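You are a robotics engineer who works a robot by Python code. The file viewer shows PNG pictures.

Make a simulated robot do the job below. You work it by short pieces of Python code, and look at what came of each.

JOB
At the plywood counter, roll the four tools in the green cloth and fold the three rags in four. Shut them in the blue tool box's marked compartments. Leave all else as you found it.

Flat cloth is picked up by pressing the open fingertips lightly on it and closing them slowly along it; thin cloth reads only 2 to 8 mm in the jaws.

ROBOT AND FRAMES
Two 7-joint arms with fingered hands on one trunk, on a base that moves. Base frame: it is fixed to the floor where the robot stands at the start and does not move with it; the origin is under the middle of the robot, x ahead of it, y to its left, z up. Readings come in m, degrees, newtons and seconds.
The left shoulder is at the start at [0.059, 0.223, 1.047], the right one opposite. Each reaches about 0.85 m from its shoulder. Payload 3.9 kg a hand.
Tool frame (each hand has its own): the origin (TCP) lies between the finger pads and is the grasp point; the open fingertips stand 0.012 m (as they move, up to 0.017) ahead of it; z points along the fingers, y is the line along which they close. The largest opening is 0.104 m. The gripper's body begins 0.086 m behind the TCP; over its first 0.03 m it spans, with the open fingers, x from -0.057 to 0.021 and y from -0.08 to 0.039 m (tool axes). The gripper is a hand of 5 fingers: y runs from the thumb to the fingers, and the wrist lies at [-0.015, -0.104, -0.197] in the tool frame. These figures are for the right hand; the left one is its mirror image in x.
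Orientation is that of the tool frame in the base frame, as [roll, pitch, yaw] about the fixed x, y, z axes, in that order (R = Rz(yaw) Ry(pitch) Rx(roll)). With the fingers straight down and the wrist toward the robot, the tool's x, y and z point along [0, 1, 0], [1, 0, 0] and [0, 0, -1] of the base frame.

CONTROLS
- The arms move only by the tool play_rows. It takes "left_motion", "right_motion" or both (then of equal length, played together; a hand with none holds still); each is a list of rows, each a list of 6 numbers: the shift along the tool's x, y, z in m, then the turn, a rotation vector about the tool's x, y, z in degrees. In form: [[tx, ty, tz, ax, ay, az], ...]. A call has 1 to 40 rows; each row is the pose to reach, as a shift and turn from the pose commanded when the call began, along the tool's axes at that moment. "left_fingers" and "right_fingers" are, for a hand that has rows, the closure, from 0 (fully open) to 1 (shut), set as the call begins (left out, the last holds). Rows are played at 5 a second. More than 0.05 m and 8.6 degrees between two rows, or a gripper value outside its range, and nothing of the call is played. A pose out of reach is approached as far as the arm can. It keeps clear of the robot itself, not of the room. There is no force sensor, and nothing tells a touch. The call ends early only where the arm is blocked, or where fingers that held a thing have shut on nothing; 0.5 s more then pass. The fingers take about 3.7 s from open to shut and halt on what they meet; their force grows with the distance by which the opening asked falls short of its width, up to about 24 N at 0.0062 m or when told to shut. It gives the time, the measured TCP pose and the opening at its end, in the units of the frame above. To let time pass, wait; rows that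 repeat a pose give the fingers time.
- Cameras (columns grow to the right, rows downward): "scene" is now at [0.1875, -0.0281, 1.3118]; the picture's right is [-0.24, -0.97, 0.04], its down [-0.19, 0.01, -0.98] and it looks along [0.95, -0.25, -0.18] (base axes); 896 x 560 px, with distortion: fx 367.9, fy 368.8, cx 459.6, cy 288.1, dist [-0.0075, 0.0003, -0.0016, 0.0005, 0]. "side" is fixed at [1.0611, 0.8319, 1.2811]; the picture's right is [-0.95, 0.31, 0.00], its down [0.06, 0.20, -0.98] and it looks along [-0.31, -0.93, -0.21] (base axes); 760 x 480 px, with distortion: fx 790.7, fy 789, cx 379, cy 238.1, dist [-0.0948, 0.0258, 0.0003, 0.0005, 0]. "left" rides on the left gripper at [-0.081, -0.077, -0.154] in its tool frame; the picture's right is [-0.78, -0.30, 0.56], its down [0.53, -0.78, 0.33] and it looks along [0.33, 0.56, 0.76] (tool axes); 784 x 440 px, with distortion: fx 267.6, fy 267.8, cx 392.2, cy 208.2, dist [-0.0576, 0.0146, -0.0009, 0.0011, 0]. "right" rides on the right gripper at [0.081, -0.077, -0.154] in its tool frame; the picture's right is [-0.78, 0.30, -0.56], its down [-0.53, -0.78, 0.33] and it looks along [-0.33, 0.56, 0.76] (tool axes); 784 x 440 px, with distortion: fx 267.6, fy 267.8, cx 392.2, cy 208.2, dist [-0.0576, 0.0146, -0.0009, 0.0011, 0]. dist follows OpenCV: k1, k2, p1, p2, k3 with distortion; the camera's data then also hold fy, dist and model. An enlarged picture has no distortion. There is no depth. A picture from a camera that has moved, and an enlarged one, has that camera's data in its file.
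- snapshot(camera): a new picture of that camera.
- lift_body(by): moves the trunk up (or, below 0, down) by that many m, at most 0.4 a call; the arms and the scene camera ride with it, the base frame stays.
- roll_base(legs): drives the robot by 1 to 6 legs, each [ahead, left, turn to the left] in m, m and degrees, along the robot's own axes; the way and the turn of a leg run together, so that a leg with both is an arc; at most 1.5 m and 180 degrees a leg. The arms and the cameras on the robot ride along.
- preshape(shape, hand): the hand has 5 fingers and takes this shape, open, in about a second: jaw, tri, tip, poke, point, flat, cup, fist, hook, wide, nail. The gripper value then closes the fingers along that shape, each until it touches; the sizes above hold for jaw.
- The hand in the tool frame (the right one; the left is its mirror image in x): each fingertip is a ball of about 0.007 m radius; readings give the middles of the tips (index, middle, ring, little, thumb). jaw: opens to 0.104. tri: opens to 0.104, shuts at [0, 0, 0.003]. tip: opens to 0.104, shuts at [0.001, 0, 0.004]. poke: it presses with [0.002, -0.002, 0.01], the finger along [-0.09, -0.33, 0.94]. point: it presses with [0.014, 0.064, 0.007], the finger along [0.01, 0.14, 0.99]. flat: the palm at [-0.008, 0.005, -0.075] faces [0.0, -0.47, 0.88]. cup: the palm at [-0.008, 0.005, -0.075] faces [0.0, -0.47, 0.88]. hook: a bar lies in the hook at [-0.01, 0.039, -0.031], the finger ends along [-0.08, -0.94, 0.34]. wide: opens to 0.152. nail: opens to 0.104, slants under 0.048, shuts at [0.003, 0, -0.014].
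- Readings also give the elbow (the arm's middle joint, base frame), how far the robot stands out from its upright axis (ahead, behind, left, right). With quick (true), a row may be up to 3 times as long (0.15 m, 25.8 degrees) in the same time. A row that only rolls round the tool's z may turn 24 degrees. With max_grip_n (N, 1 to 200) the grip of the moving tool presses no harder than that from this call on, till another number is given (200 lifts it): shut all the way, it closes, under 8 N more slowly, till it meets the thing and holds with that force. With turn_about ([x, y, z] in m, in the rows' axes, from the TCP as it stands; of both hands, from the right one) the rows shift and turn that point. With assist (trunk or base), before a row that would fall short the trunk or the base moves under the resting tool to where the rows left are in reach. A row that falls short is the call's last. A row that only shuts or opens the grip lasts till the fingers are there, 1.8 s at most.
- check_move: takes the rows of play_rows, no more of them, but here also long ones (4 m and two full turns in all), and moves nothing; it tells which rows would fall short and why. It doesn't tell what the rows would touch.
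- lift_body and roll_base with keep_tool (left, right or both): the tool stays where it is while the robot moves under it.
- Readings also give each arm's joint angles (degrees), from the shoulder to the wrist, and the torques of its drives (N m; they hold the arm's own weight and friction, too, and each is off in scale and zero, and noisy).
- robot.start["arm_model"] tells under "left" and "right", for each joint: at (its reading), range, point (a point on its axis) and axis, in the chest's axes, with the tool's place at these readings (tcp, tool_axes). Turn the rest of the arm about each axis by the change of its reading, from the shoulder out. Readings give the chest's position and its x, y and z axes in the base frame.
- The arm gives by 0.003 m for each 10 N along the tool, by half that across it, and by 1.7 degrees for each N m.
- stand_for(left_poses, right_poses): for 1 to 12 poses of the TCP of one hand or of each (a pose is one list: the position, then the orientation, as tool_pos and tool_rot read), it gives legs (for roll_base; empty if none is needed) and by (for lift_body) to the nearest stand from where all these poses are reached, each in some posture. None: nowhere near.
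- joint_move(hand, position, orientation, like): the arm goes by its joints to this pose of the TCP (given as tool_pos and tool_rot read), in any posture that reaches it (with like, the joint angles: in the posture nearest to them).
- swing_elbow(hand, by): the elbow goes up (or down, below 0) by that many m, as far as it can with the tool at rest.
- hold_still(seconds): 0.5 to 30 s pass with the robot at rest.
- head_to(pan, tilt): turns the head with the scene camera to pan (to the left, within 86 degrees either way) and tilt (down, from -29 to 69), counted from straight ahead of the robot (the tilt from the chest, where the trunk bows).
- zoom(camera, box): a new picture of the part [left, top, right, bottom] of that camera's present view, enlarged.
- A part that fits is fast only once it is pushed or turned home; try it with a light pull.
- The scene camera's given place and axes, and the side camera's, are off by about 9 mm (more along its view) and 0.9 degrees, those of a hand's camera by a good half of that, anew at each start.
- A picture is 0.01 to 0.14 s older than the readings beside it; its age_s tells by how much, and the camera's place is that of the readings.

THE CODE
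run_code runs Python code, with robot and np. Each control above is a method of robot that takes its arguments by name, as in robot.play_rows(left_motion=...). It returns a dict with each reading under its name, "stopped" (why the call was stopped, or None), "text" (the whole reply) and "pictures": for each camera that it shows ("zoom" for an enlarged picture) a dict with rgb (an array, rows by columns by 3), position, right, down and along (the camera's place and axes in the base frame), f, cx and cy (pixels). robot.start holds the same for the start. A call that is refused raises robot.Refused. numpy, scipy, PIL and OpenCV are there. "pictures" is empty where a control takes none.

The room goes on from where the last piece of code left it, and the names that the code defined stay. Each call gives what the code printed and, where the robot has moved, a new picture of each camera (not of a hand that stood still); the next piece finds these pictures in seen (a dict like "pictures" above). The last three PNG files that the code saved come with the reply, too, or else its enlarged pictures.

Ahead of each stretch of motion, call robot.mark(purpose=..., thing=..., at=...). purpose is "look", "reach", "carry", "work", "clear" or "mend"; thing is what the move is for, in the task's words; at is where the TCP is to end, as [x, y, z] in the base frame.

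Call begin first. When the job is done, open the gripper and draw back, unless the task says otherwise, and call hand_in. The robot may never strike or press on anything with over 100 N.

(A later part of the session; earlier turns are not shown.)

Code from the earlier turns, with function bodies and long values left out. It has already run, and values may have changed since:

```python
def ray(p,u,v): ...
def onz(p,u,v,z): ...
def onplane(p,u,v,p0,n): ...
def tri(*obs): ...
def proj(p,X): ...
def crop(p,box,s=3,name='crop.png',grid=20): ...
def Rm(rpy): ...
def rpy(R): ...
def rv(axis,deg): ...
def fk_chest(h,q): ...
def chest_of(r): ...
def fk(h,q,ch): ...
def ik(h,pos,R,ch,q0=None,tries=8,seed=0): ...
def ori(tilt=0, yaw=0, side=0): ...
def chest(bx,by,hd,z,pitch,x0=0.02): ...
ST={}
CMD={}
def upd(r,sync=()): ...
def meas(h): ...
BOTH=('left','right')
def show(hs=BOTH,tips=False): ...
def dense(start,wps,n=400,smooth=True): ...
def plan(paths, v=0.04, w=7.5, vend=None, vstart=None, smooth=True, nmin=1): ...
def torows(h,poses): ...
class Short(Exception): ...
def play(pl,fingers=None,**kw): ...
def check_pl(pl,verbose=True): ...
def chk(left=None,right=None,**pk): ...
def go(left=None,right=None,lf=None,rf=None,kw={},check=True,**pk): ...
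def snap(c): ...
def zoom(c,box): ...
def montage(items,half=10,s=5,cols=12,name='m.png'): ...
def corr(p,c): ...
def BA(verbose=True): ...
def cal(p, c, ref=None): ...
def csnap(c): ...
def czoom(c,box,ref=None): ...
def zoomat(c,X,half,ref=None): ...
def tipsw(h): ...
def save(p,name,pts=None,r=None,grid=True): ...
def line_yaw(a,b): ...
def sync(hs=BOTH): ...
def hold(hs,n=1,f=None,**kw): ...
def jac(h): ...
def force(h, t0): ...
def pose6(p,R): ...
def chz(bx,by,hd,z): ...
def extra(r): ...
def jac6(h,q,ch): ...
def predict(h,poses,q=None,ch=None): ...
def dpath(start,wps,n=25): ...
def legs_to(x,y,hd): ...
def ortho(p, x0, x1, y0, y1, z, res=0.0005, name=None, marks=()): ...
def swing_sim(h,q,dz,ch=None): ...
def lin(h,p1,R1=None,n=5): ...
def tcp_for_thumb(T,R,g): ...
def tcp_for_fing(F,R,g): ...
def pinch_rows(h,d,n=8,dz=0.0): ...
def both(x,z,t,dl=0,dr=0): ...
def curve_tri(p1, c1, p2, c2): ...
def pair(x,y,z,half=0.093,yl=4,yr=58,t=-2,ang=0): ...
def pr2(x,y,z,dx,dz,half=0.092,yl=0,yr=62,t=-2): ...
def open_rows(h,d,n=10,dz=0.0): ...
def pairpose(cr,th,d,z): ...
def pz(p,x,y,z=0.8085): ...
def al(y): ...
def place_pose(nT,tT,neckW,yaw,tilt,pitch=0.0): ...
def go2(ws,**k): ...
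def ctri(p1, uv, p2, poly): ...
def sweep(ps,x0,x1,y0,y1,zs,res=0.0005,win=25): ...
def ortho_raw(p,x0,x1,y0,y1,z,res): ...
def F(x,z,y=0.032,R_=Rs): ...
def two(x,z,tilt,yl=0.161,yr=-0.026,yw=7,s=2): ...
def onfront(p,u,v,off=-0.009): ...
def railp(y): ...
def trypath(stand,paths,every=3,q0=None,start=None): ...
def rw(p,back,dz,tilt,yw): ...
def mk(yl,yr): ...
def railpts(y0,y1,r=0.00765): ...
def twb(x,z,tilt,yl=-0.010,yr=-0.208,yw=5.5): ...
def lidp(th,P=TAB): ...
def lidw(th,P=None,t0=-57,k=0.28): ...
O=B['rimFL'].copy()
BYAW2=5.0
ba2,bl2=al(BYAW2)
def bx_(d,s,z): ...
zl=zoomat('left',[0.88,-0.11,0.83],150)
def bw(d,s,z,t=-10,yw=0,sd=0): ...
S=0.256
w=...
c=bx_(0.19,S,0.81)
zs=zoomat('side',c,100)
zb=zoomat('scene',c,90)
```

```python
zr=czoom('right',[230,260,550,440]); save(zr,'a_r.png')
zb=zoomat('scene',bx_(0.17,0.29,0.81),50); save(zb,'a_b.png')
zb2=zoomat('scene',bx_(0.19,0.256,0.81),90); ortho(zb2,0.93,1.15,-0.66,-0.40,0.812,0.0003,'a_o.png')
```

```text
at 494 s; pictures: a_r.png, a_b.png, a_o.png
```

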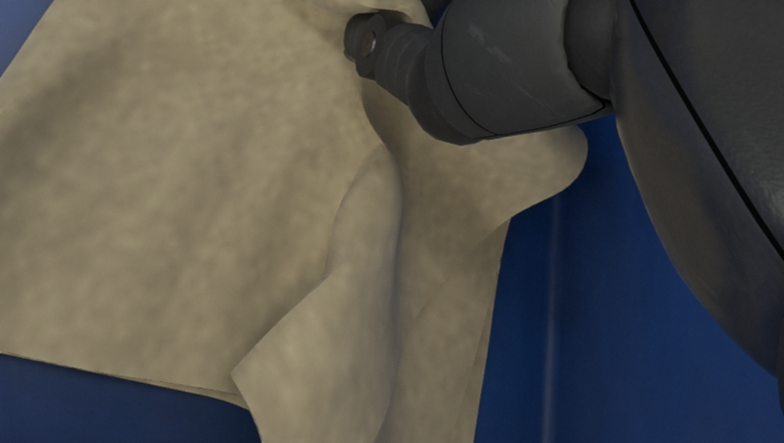

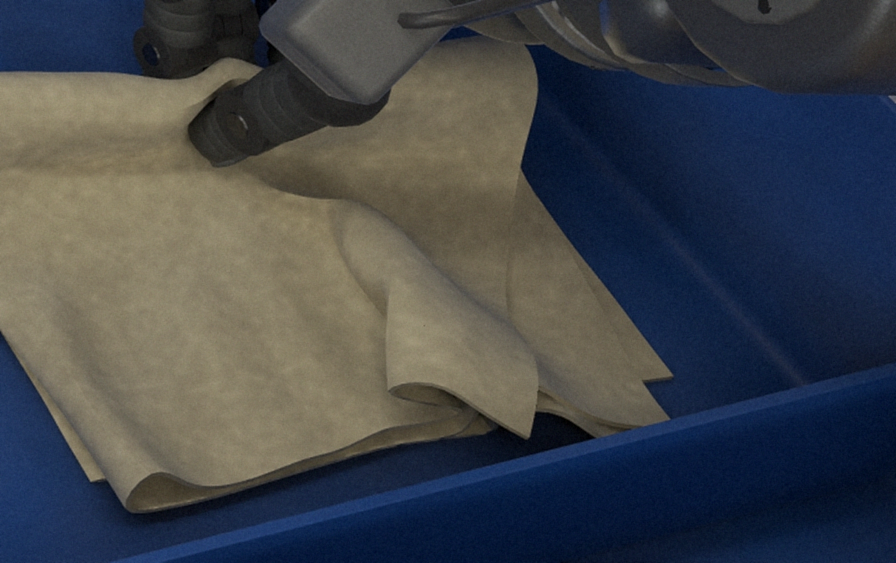

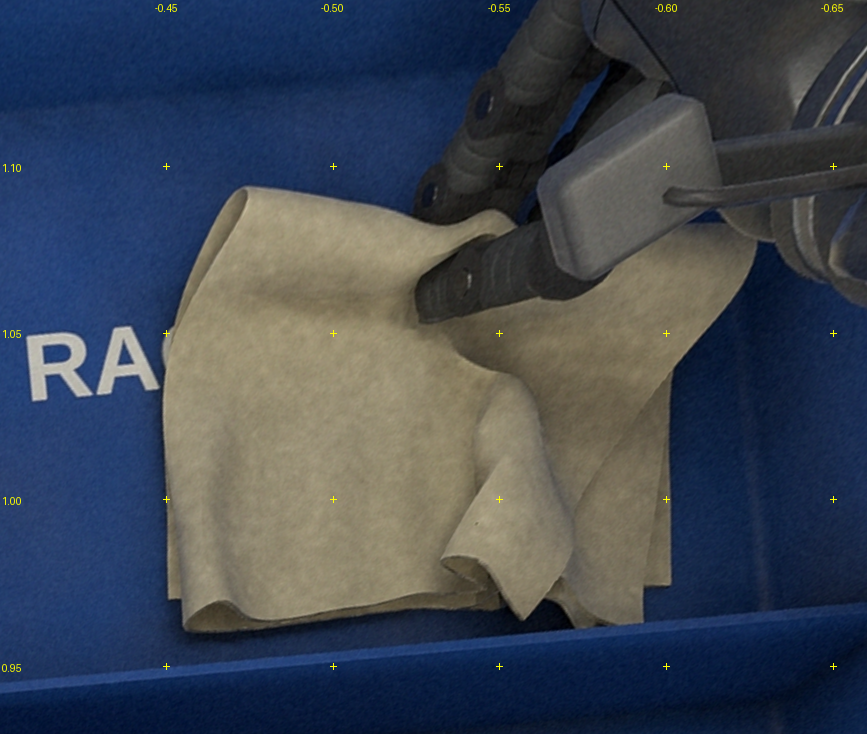

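```python
robot.mark(purpose='clear',thing='beige rag',at=bx_(0.225,S,0.875).tolist())
play({'right':lin('right',bx_(0.232,S,0.829),ori(-12,BYAW2),n=5)},{'right':0.77})
go(right=[bw(0.236,S,0.85,-16),bw(0.228,S,0.875,-14)],v=0.012,vstart=0.008); show(('right',),True)
c=bx_(0.19,S,0.81)
zs=zoomat('side',c,70); save(zs,'a_s.png')
zb=zoomat('scene',c,60); save(zb,'a_b.png')
zr=zoomat('right',bx_(0.15,0.28,0.815),130); save(zr,'a_r.png')
```

```text
t=497.5 stopped=None base=[0.4928, -0.0588, -2.1] chest=[0.467, -0.0561, 1.2374]
 right pos=[1.0653, -0.5271, 0.8746] rot=[166.1, 0.1, 95.2] gap=0.0237 err=[ 0.5  0.1 -0.4] 0.2deg q=[88.8, 58.0, -128.0, 70.0, 104.8, -2.1, -0.3] elbow=[0.672, -0.557, 1.22]
   tips=[[1.0835, -0.5189, 0.8752], [1.0856, -0.5365, 0.8758], [1.0876, -0.5522, 0.8795], [1.0874, -0.568, 0.8908], [1.0466, -0.5287, 0.8674]] tq=[20.37, 0.14, 4.45, -2.6, -0.03, 0.86, 0.1]
at 498 s; pictures: scene, right, side, a_s.png, a_b.png, a_r.png
```

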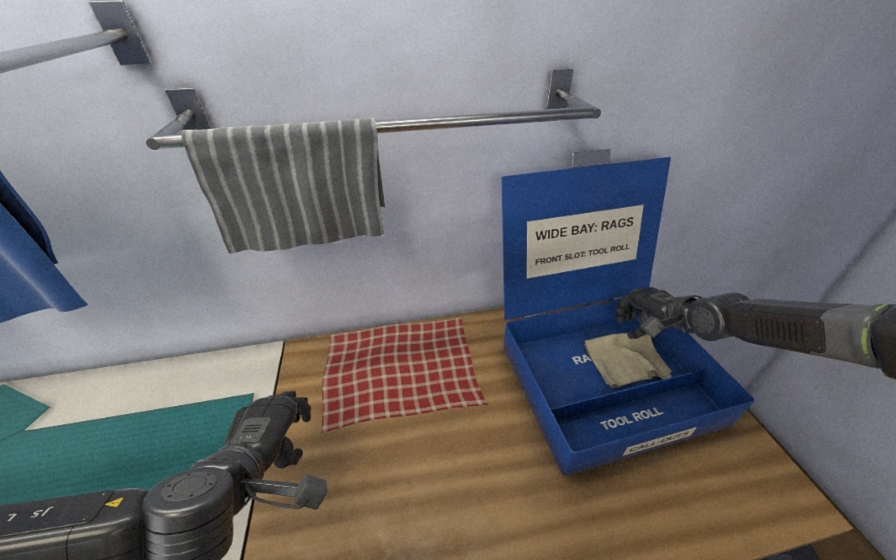

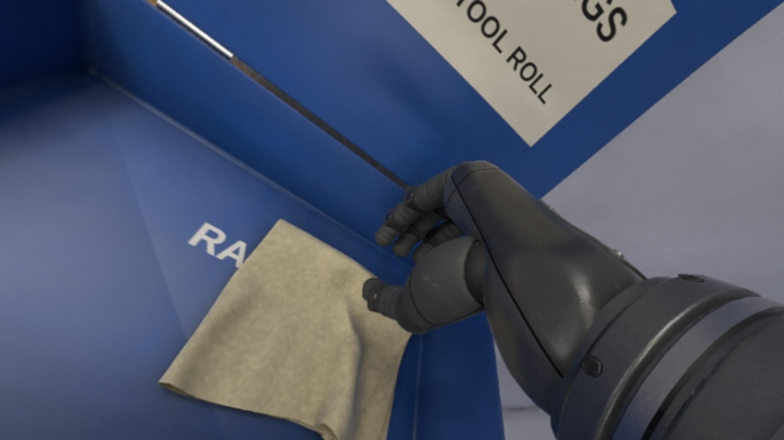

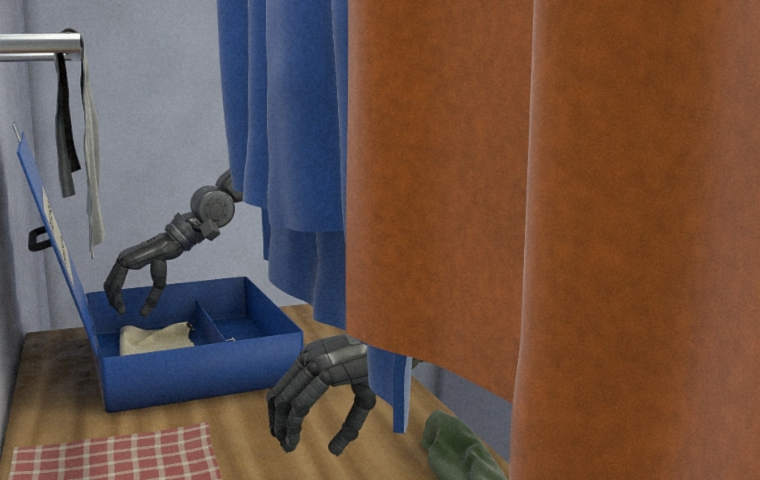

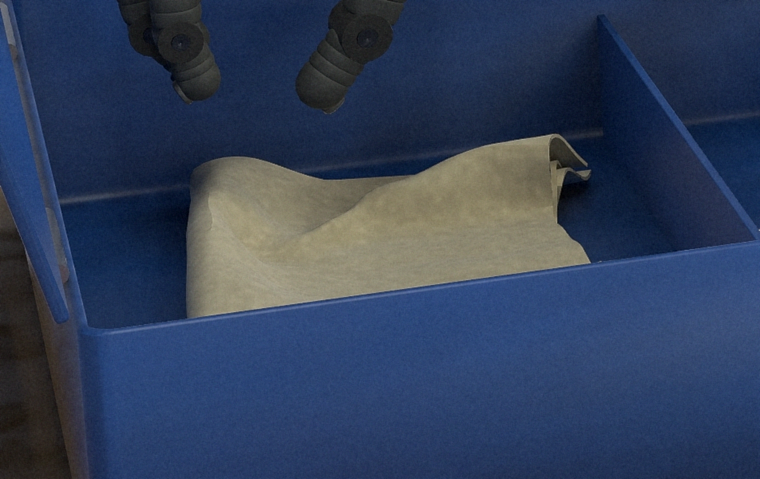

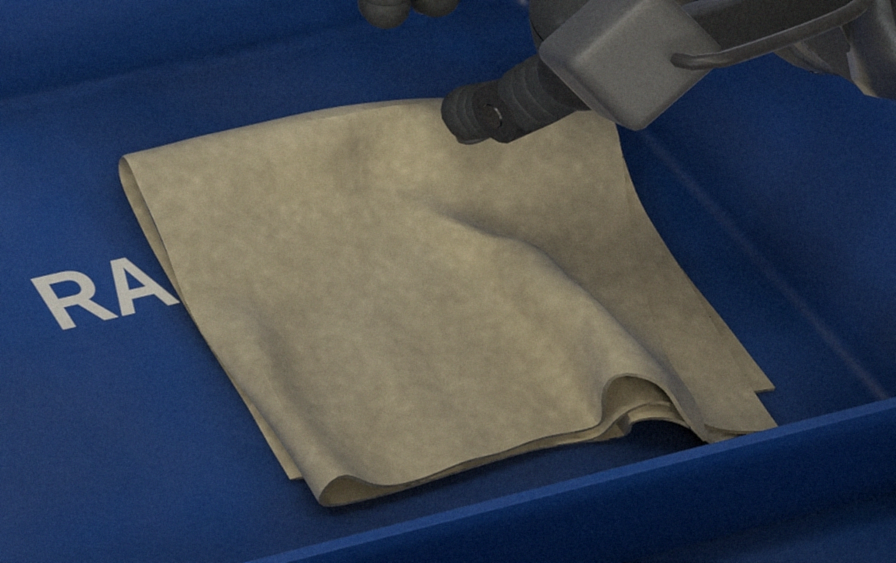

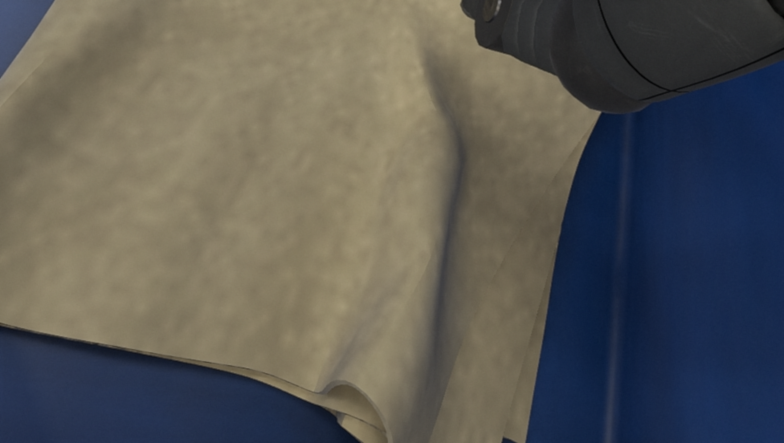

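```python
print(tri((zb,622,377),(zs,552,136)), tri((zb,622,377),(zr,345,381)))
print('corner top',onz(zb,708,440,0.812),'c2',onz(zb,778,428,0.808),'c3',onz(zb,775,389,0.806))
print('ridge',tri((zb,530,243),(zs,470,150)))
for X in [onz(zb,708,440,0.812),onz(zb,778,428,0.808),onz(zb,775,389,0.806),tri((zb,622,377),(zs,552,136))[0]]:
    print(np.round([np.dot(X-O,bl2),-np.dot(X-O,ba2),X[2]],4))
ortho(zb,0.93,1.15,-0.66,-0.40,0.812,0.0003,'a_o.png')
```

```text
(array([ 0.9712, -0.5424,  0.8366]), [0.0005, 0.0005]) (array([ 0.9732, -0.542 ,  0.8336]), [0.0021, 0.0021])
corner top [ 0.9624 -0.5722  0.812 ] c2 [ 0.9652 -0.5972  0.808 ] c3 [ 0.9789 -0.6062  0.806 ]
ridge (array([ 1.0042, -0.5309,  0.8442]), [0.0077, 0.0077])
[0.1221 0.2919 0.812 ]
[0.1227 0.317  0.808 ]
[0.1355 0.3272 0.806 ]
[0.1335 0.263  0.8366]
at 498 s; pictures: a_o.png
```

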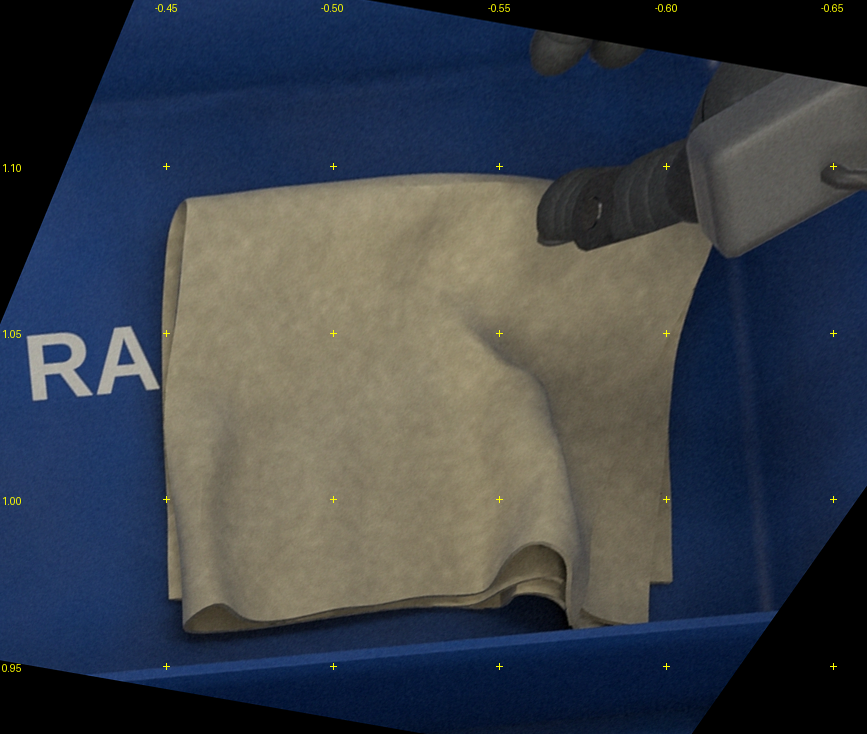

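```python
robot.mark(purpose='work',thing='beige rag',at=bx_(0.157,0.285,0.822).tolist())
go(right=[bw(0.175,0.260,0.865,-3),bw(0.157,0.262,0.846,2)],v=0.02,vend=0.008)
go(right=[bw(0.157,0.268,0.833,2),bw(0.157,0.278,0.825,2),bw(0.157,0.287,0.822,2)],v=0.006,vend=0.004)
show(('right',),True)
zb=zoomat('scene',bx_(0.19,S,0.81),60); save(zb,'a_b0.png')
go(right=[bw(0.158,0.288,0.84,2),bw(0.16,0.275,0.885,0)],v=0.02,vstart=0.008)
c=bx_(0.19,S,0.81)
zs=zoomat('side',c,70); save(zs,'a_s.png')
zb=zoomat('scene',c,60); save(zb,'a_b.png')
```

```text
t=500.9 stopped=None base=[0.4928, -0.0588, -2.1] chest=[0.4669, -0.0563, 1.2373]
 right pos=[0.9975, -0.5649, 0.8217] rot=[-178.0, -0.2, 95.1] gap=0.0237 err=[ 0.7 -0.6 -0.3] 0.2deg q=[77.4, 62.0, -113.6, 65.5, 109.2, -21.0, -13.3] elbow=[0.65, -0.567, 1.192]
   tips=[[1.0152, -0.5568, 0.8172], [1.0174, -0.5744, 0.8175], [1.0203, -0.59, 0.8208], [1.0232, -0.6056, 0.8321], [0.9787, -0.5668, 0.819]] tq=[17.52, 2.98, 4.62, -2.25, 0.12, 0.58, 0.05]
at 503 s; pictures: scene, right, side, a_b0.png, a_s.png, a_b.png
```

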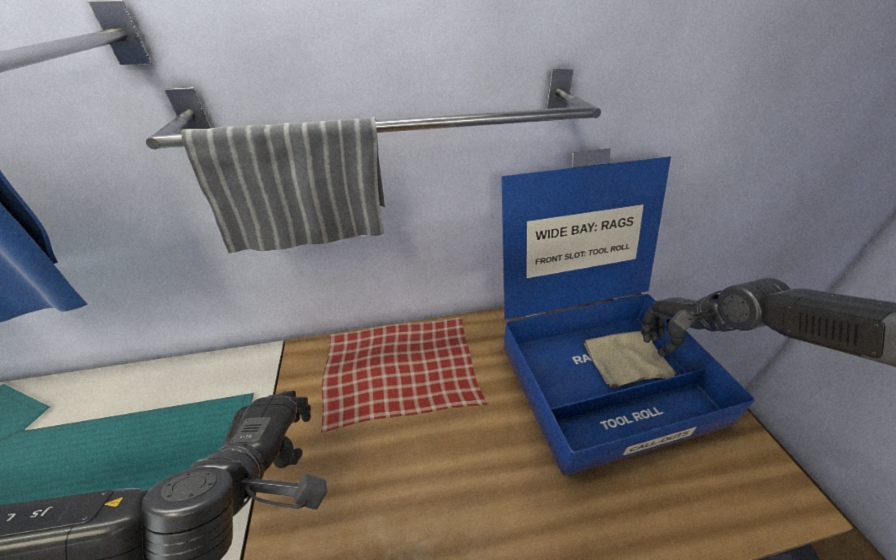

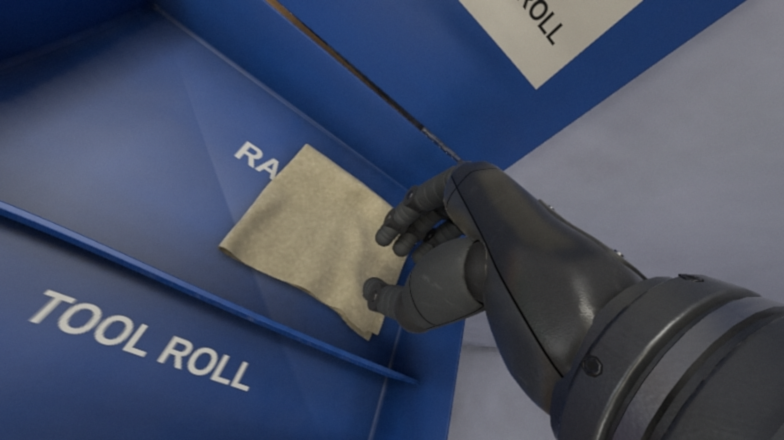

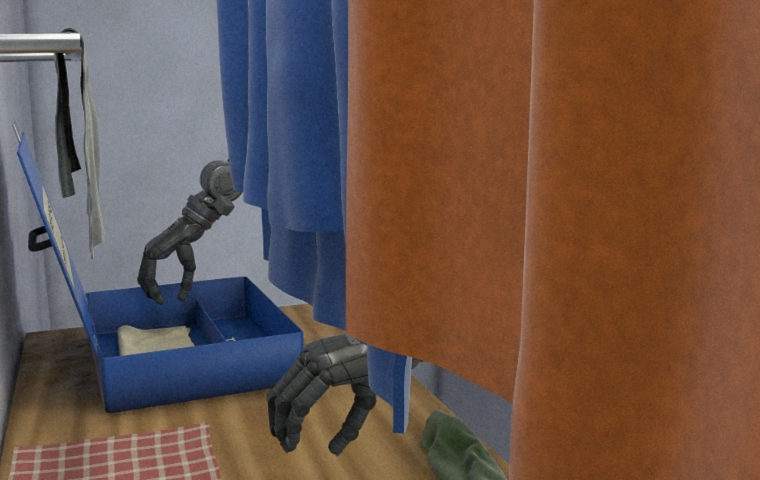

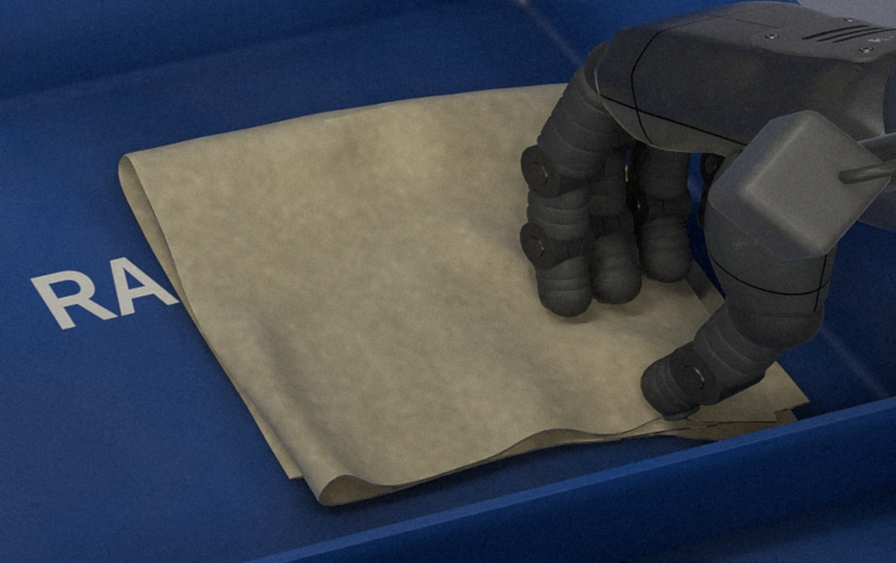

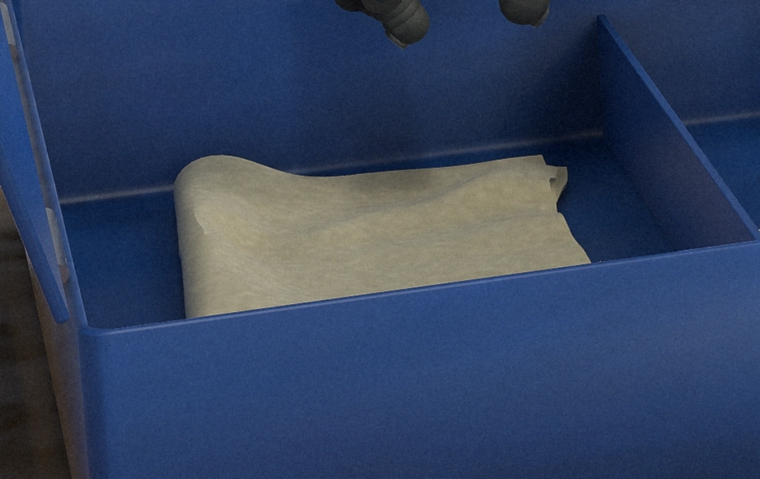

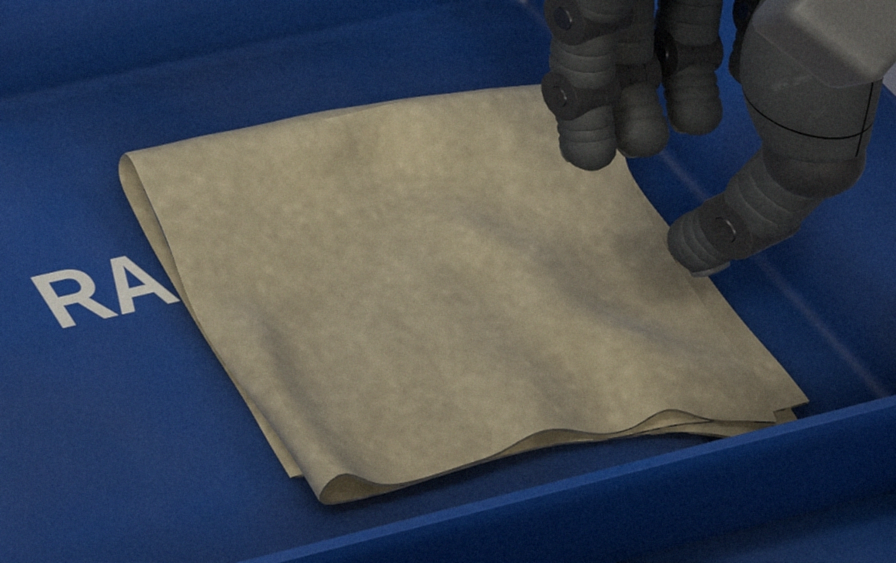

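```python
zg=zoomat('scene',[1.09,-0.04,0.803],110); save(zg,'a_b.png'); ortho(zg,0.92,1.27,-0.26,0.18,0.803,0.0005,'a_o.png')
zs=zoomat('side',[1.10,-0.10,0.81],150); save(zs,'a_s.png')
```

```text
at 503 s; pictures: a_b.png, a_o.png, a_s.png
```

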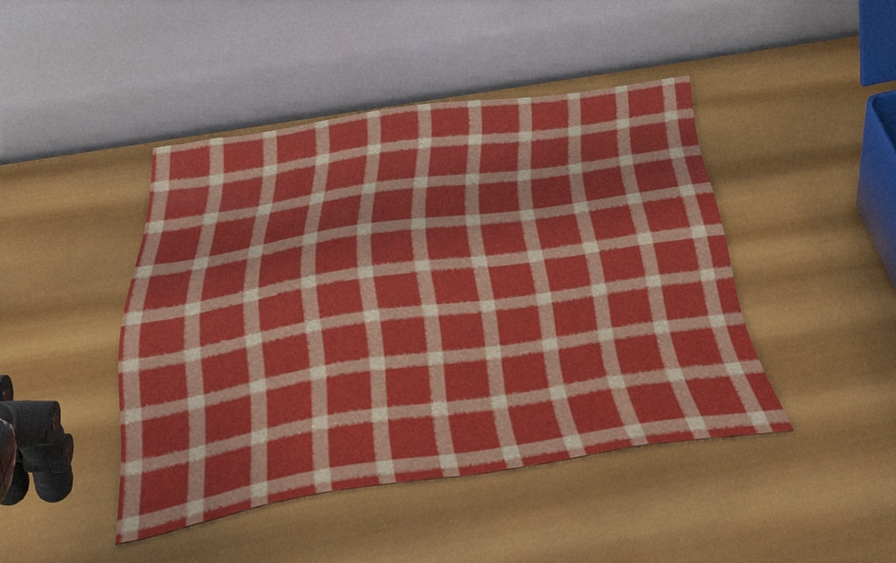

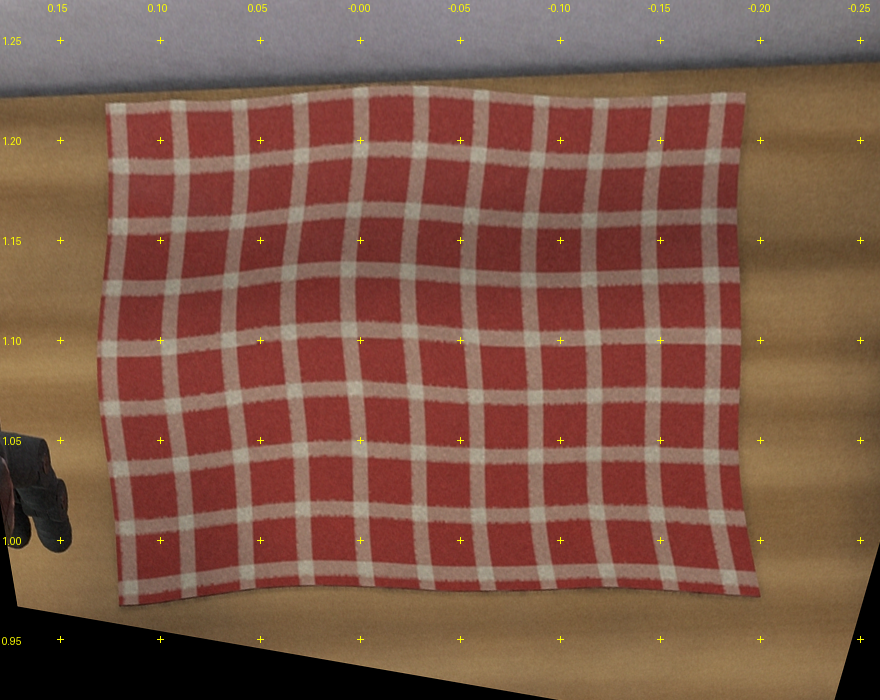

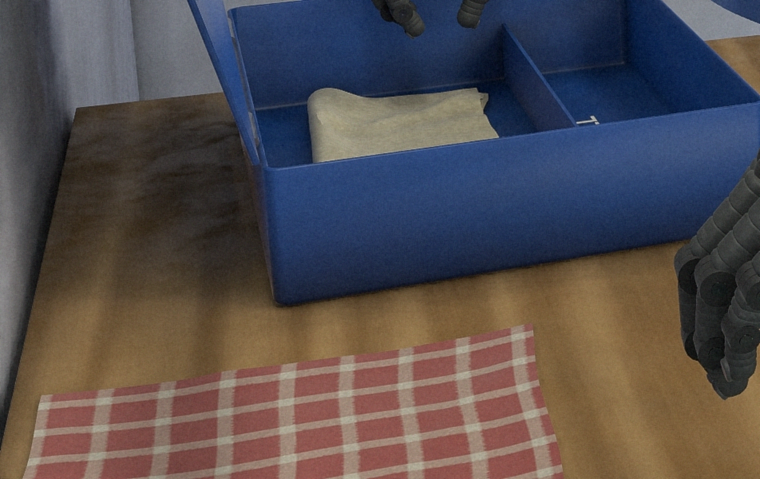

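```python
print(onz(zs,41,396,0.803),onz(zg,689,76,0.803),onz(zs,532,324,0.803),onz(zg,793,430,0.803))
PL=np.array([1.0965,0.092,0.8105]); PR=np.array([1.099,-0.153,0.8105])
robot.mark(purpose='reach',thing='red checked rag',at=PR.tolist())
wr=[(np.array([1.005,-0.52,0.925]),ori(0,5)),(np.array([1.03,-0.32,0.945]),ori(-2,3)),(np.array([1.085,-0.175,0.895]),ori(-1,1)),(PR+[0,0,0.022],ori(-1,0.5))]
wl=[(np.array([0.98,0.11,0.91]),ori(-12,-4)),(np.array([1.07,0.096,0.875]),ori(-3,-1)),(PL+[0,0,0.022],ori(-1,0.5))]
go(left=wl,right=wr,lf=0.45,rf=0.45,v=0.04,vend=0.01); show(tips=True)
pl=csnap('left'); pr=csnap('right')
ortho(pl,0.94,1.26,-0.24,0.18,0.803,0.0006,'a_l.png',marks=[PL,PR]); ortho(pr,0.94,1.26,-0.24,0.18,0.803,0.0006,'a_r.png',marks=[PL,PR])
```

```text
[ 1.2239 -0.1815  0.803 ] [ 1.2232 -0.1927  0.803 ] [ 0.9729 -0.1919  0.803 ] [ 0.9719 -0.1999  0.803 ]
t=506.9 stopped=None base=[0.4928, -0.0588, -2.1] chest=[0.469, -0.0548, 1.2372]
 left pos=[1.097, 0.0924, 0.8319] rot=[178.8, 0.1, 90.6] gap=0.057 err=[ 0.5  0.4 -0.6] 0.2deg q=[73.3, 31.6, -101.2, 76.9, 39.3, -48.9, 73.9] elbow=[0.796, 0.31, 1.149]
   tips=[[1.1327, 0.0874, 0.8295], [1.1326, 0.1041, 0.8279], [1.1324, 0.1201, 0.8327], [1.1338, 0.1346, 0.8446], [1.0609, 0.0921, 0.8288]] tq=[24.72, 1.54, 5.26, -0.16, -0.54, 0.24, 0.12]
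 right pos=[1.0994, -0.1526, 0.8317] rot=[179.1, 0.0, 90.5] gap=0.0566 err=[ 0.4  0.4 -0.8] 0.1deg q=[80.2, 15.8, -114.0, 67.5, 47.6, -44.1, 78.0] elbow=[0.808, -0.364, 1.173]
   tips=[[1.1354, -0.1473, 0.8286], [1.1345, -0.1622, 0.8285], [1.1358, -0.1809, 0.8327], [1.1375, -0.1943, 0.8441], [1.0625, -0.1529, 0.828]] tq=[26.7, 0.33, 4.62, -1.52, -0.57, 0.26, 0.06]
at 507 s; pictures: scene, right, left, side, a_l.png, a_r.png
```

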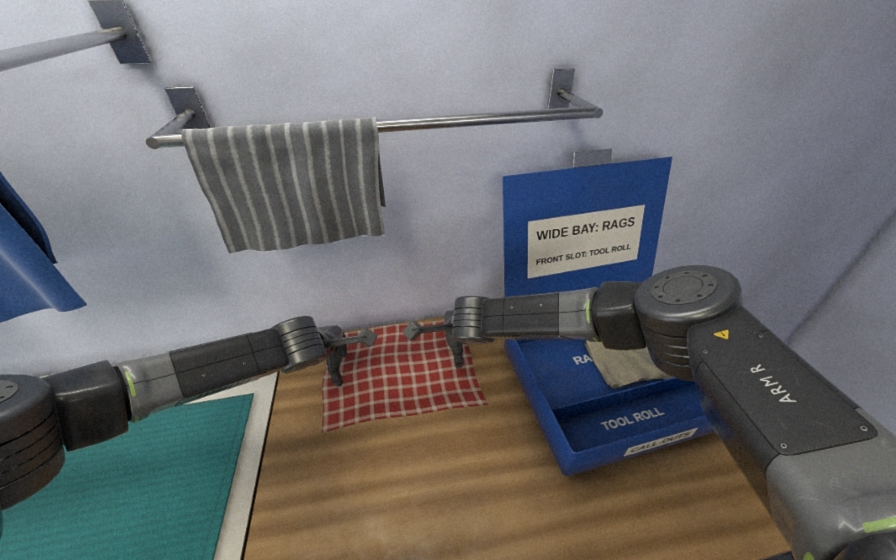

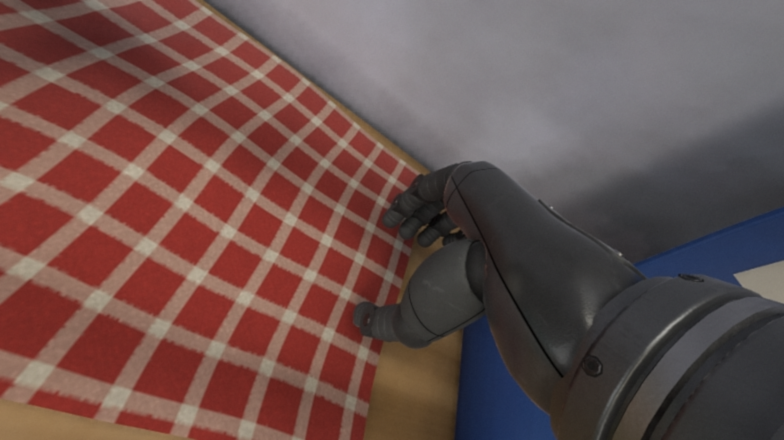

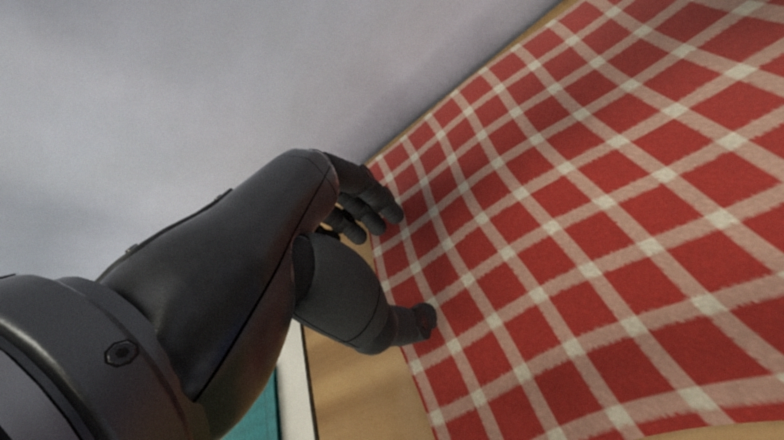

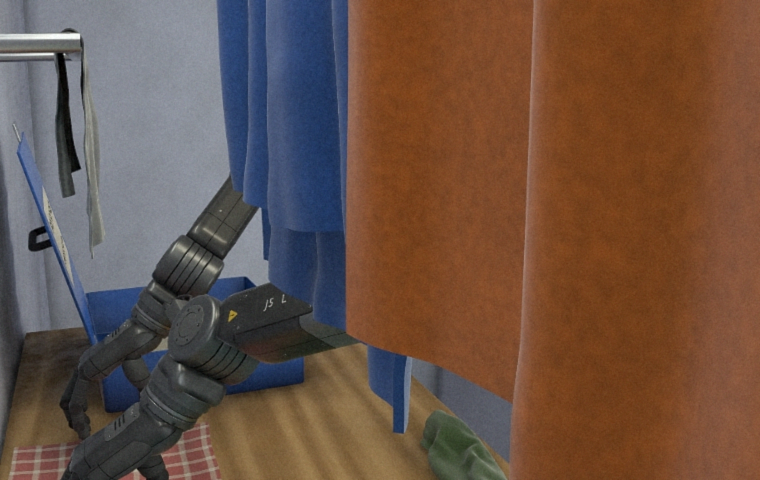

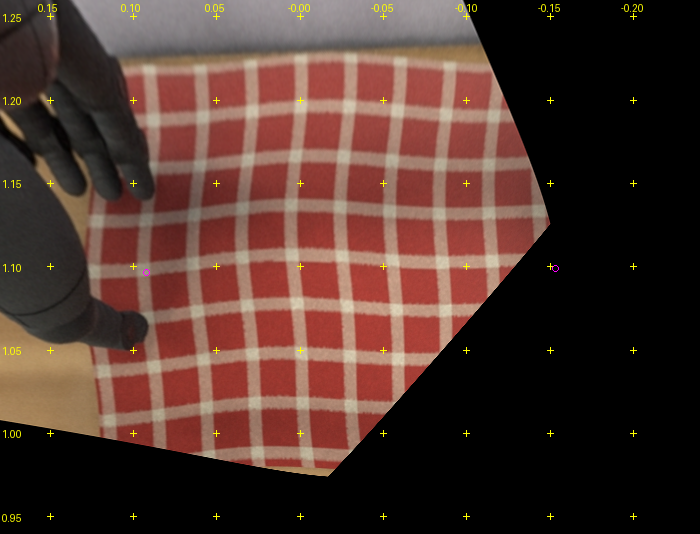

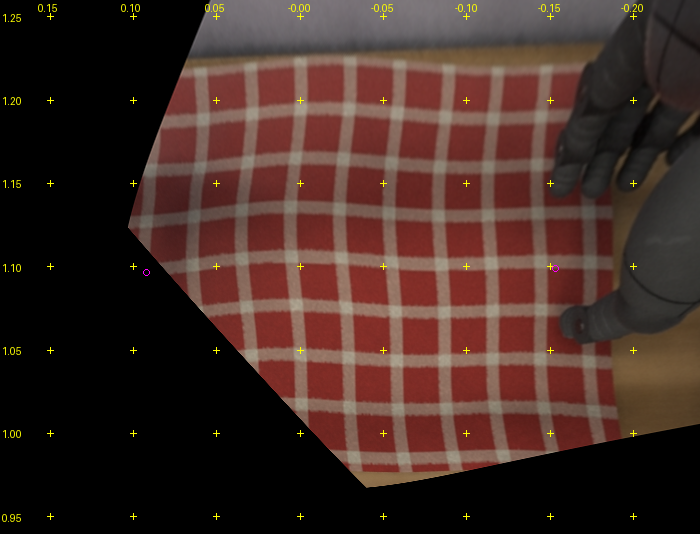

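```python
tl,tr=ST['left_joint torques'],ST['right_joint torques']
go(left=[(PL-[0,0,0.0008],ori(-0.7,0.5))],right=[(PR-[0,0,0.0008],ori(-0.7,0.5))],v=0.008,vend=0.003); show(); print(force('left',tl),force('right',tr))
robot.mark(purpose='work',thing='red checked rag',at=[0.88,-0.153,0.822])
hold(BOTH,2,1.0,max_grip_n=18); show()
go(left=[(PL+[0,0,0.04],ori(-2,0.5))],right=[(PR+[0,0,0.04],ori(-2,0.5))],v=0.012,vstart=0.005); show()
```

```text
t=508.0 stopped=None base=[0.4928, -0.0588, -2.1] chest=[0.4671, -0.0549, 1.2373]
 left pos=[1.0972, 0.092, 0.8128] rot=[179.4, 0.1, 90.6] gap=0.0573 err=[0.7 0.  3.1] 0.2deg q=[72.0, 29.9, -102.5, 73.2, 39.6, -46.4, 74.0] elbow=[0.798, 0.301, 1.141]
 right pos=[1.0998, -0.1524, 0.8122] rot=[179.1, -0.1, 90.5] gap=0.0566 err=[0.8 0.6 2.5] 0.2deg q=[77.5, 14.5, -113.8, 63.8, 46.6, -42.2, 77.6] elbow=[0.806, -0.356, 1.158]
[-4.3772  2.0158 11.2435] [-4.6893 -2.5197 11.2663]
t=511.3 stopped=None base=[0.4928, -0.0588, -2.1] chest=[0.4668, -0.0548, 1.2371]
 left pos=[1.0979, 0.0914, 0.8132] rot=[179.2, 0.1, 90.6] gap=0.0 err=[ 1.4 -0.6  3.5] 0.2deg q=[72.0, 29.8, -102.5, 73.1, 39.5, -46.3, 74.0] elbow=[0.798, 0.3, 1.141]
 right pos=[1.1001, -0.1517, 0.8122] rot=[179.3, -0.2, 90.6] gap=0.0 err=[1.1 1.3 2.5] 0.2deg q=[77.5, 14.4, -113.8, 63.5, 47.0, -42.0, 77.2] elbow=[0.806, -0.356, 1.158]
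t=512.7 stopped=None base=[0.4928, -0.0588, -2.1] chest=[0.4691, -0.0547, 1.2362]
 left pos=[1.0971, 0.093, 0.8501] rot=[178.1, 0.2, 90.6] gap=0.0 err=[ 0.6  1.  -0.4] 0.2deg q=[75.0, 33.0, -100.9, 79.8, 39.6, -50.5, 74.1] elbow=[0.796, 0.317, 1.157]
 right pos=[1.0998, -0.1522, 0.85] rot=[178.3, 0.0, 90.6] gap=0.0 err=[ 0.8  0.8 -0.5] 0.3deg q=[82.3, 17.0, -113.7, 70.6, 47.5, -45.7, 78.7] elbow=[0.808, -0.371, 1.183]
at 513 s; pictures: scene, right, left, side
```

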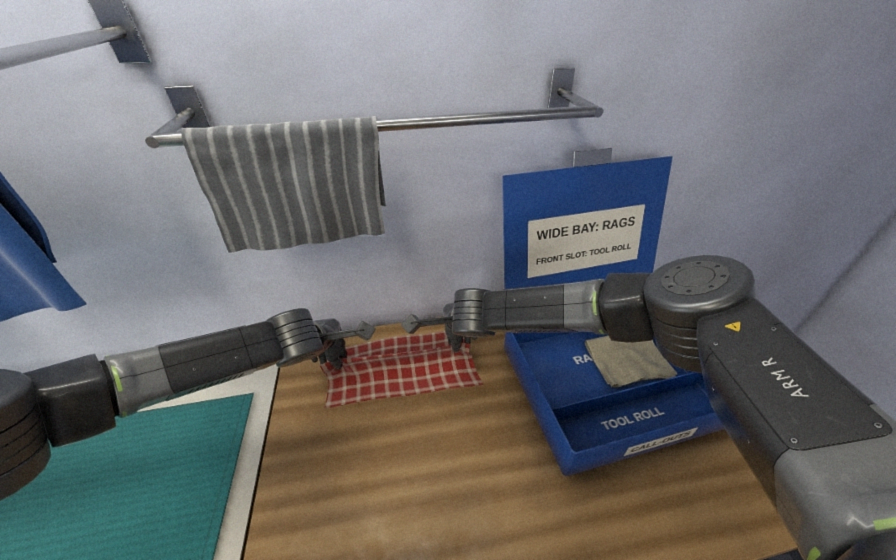

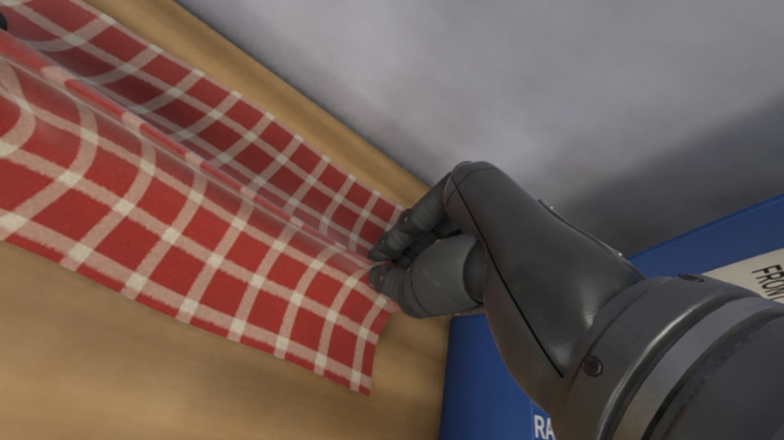

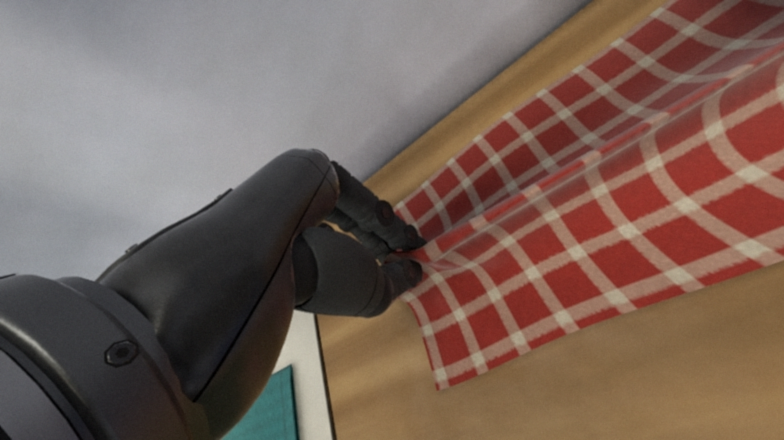

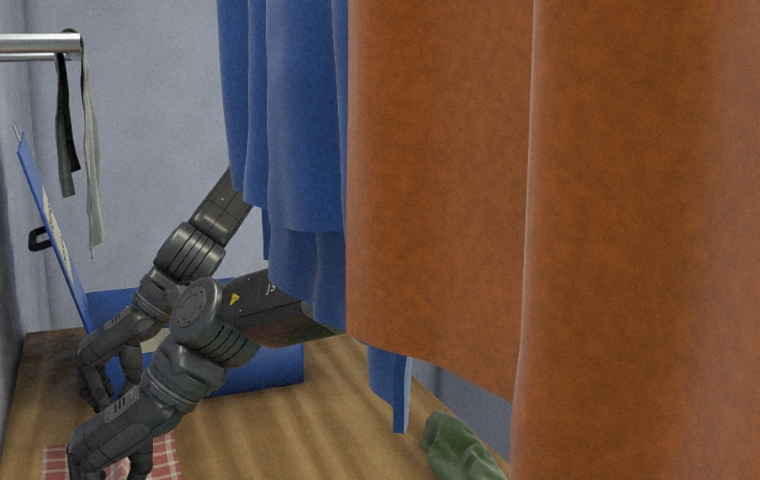

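```python
zb=zoomat('scene',[1.09,-0.03,0.83],100); save(zb,'a_b0.png')
go(left=[(PL+[-0.005,0.002,0.125],ori(-14,-1))],right=[(PR+[-0.005,-0.002,0.125],ori(-14,2))],v=0.018,vstart=0.01); show()
zb=zoomat('scene',[1.09,-0.03,0.88],110); save(zb,'a_b.png')
zs=zoomat('side',[1.09,-0.03,0.88],130); save(zs,'a_s.png')
```

```text
t=514.5 stopped=None base=[0.4928, -0.0588, -2.1] chest=[0.4686, -0.0548, 1.2368]
 left pos=[1.0921, 0.0937, 0.9352] rot=[166.0, -0.1, 88.8] gap=0.0 err=[ 0.6 -0.3 -0.3] 0.2deg q=[80.0, 40.5, -99.8, 96.4, 26.8, -56.5, 82.7] elbow=[0.78, 0.353, 1.187]
 right pos=[1.0952, -0.1541, 0.9356] rot=[165.9, 0.1, 92.1] gap=0.0 err=[1.2 0.9 0.1] 0.2deg q=[88.5, 24.8, -111.8, 88.8, 31.0, -53.3, 90.9] elbow=[0.797, -0.412, 1.22]
at 515 s; pictures: scene, right, left, side, a_b0.png, a_b.png, a_s.png
```

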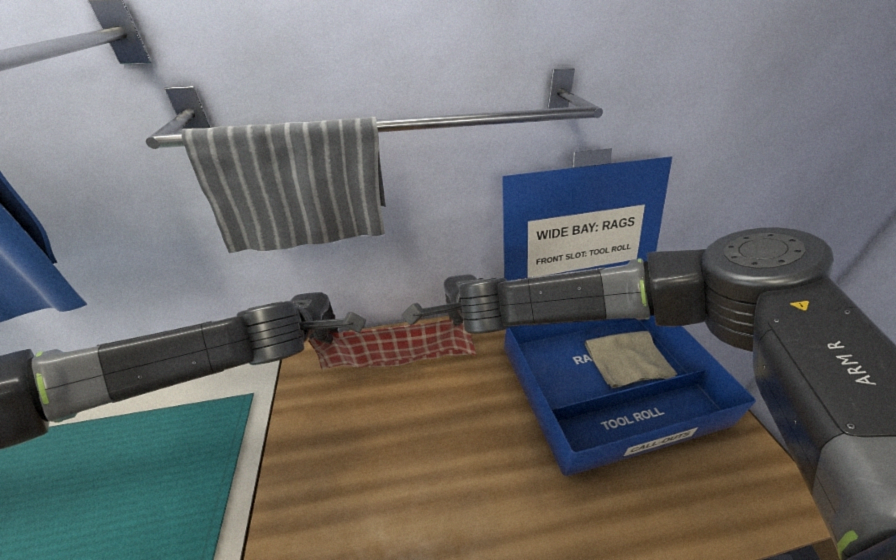

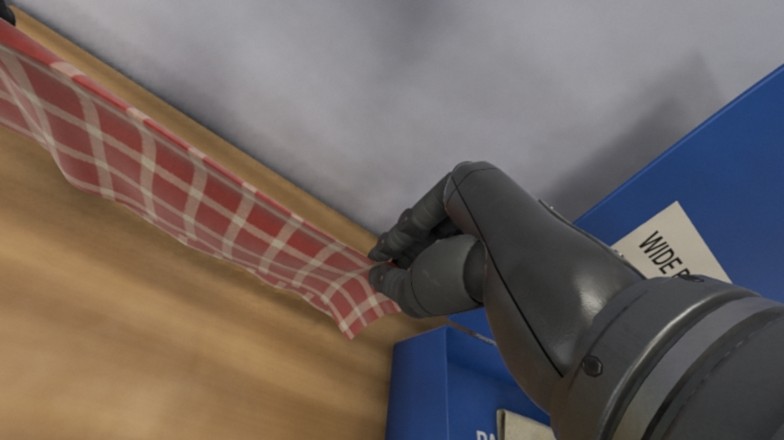

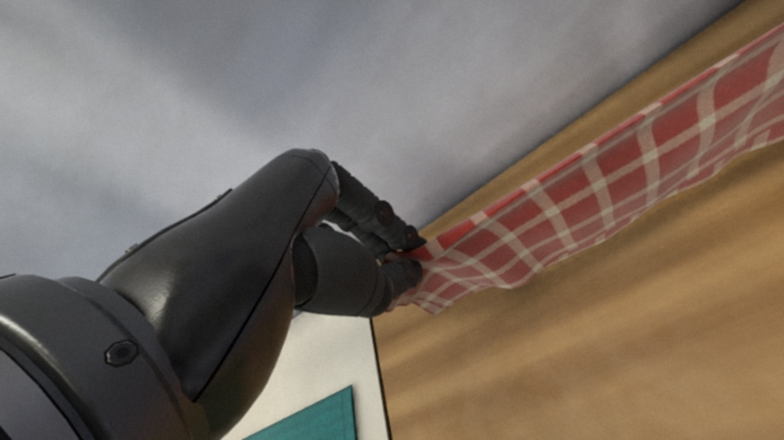

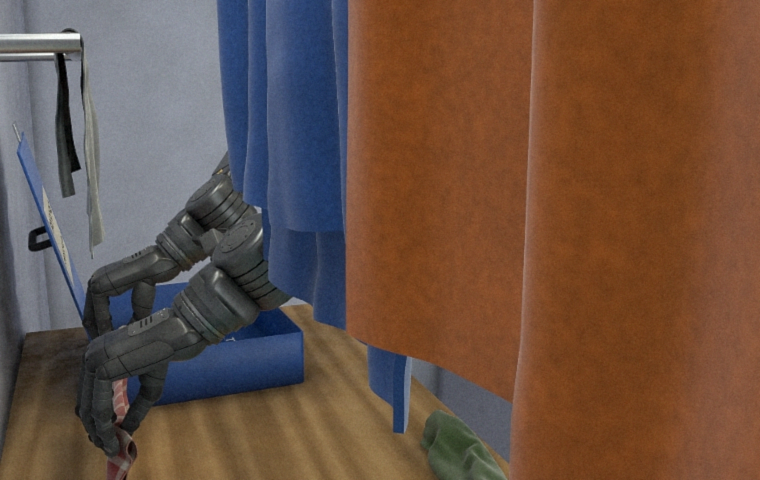

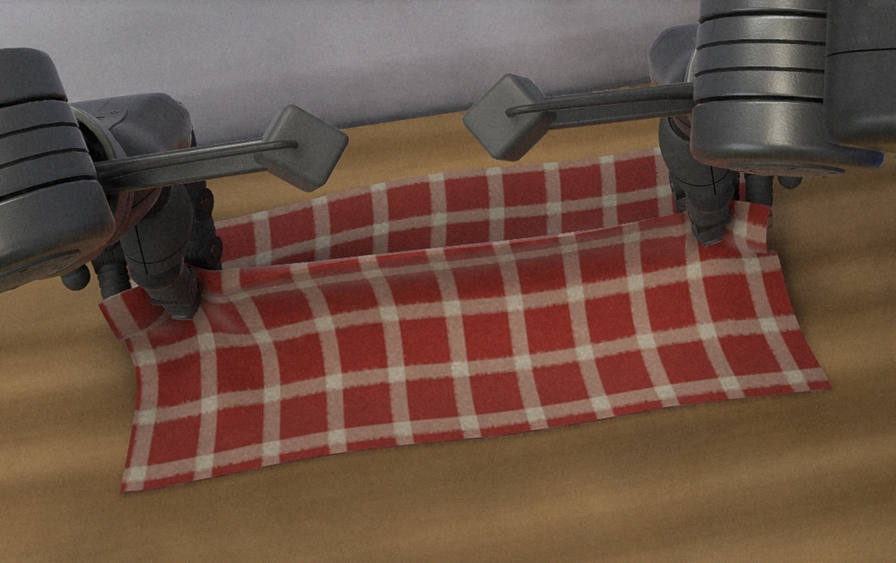

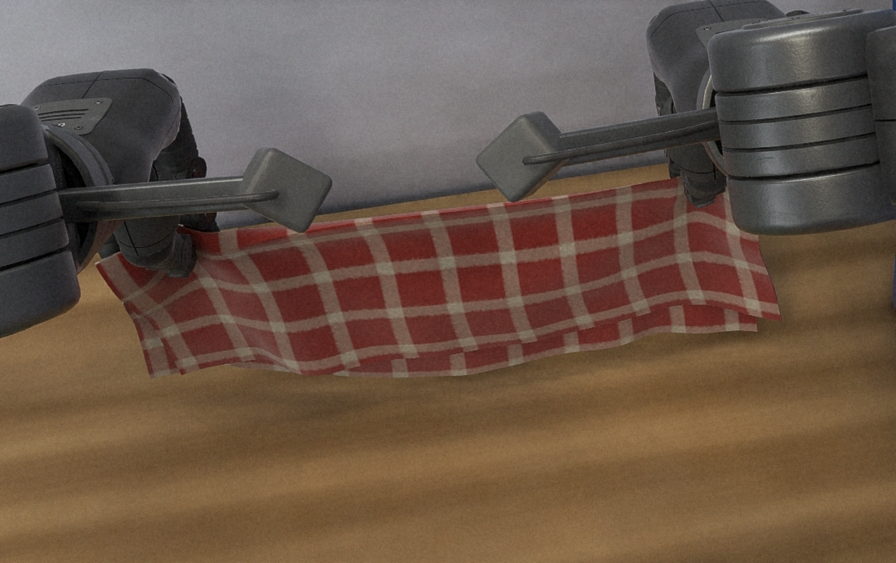

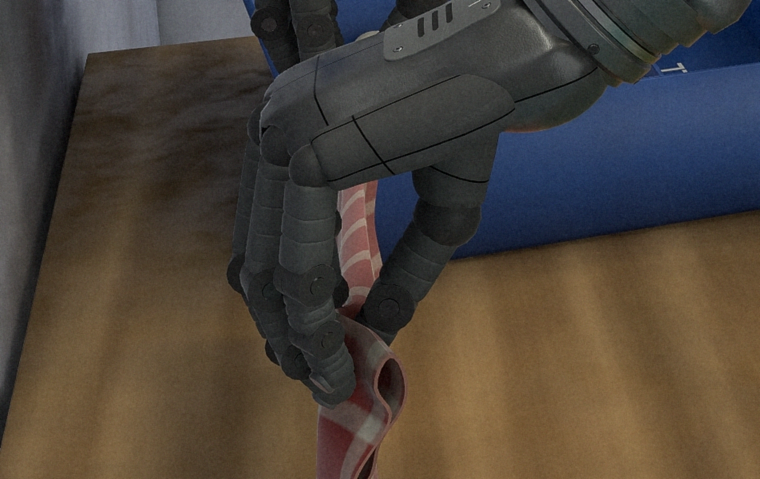

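```python
zr=zoomat('right',[1.10,-0.12,0.85],130); save(zr,'a_r.png')
zl=zoomat('left',[1.10,0.06,0.85],130); save(zl,'a_l.png')
for uv in [(779,319),(757,330),(690,303),(690,333),(455,352),(455,375),(182,373),(150,377)]:
    print(uv,np.round(onplane(zb,*uv,np.array([1.10,0,0]),np.array([1,0,0])),4))
```

```text
(779, 319) [ 1.1    -0.2019  0.8055]
(757, 330) [ 1.1    -0.1897  0.7986]
(690, 303) [ 1.1    -0.1524  0.8289]
(690, 333) [ 1.1    -0.1521  0.8038]
(455, 352) [ 1.1    -0.0253  0.8145]
(455, 375) [ 1.1    -0.0232  0.7953]
(182, 373) [1.1    0.1132 0.827 ]
(150, 377) [1.1    0.1291 0.8272]
at 516 s; pictures: a_r.png, a_l.png
```

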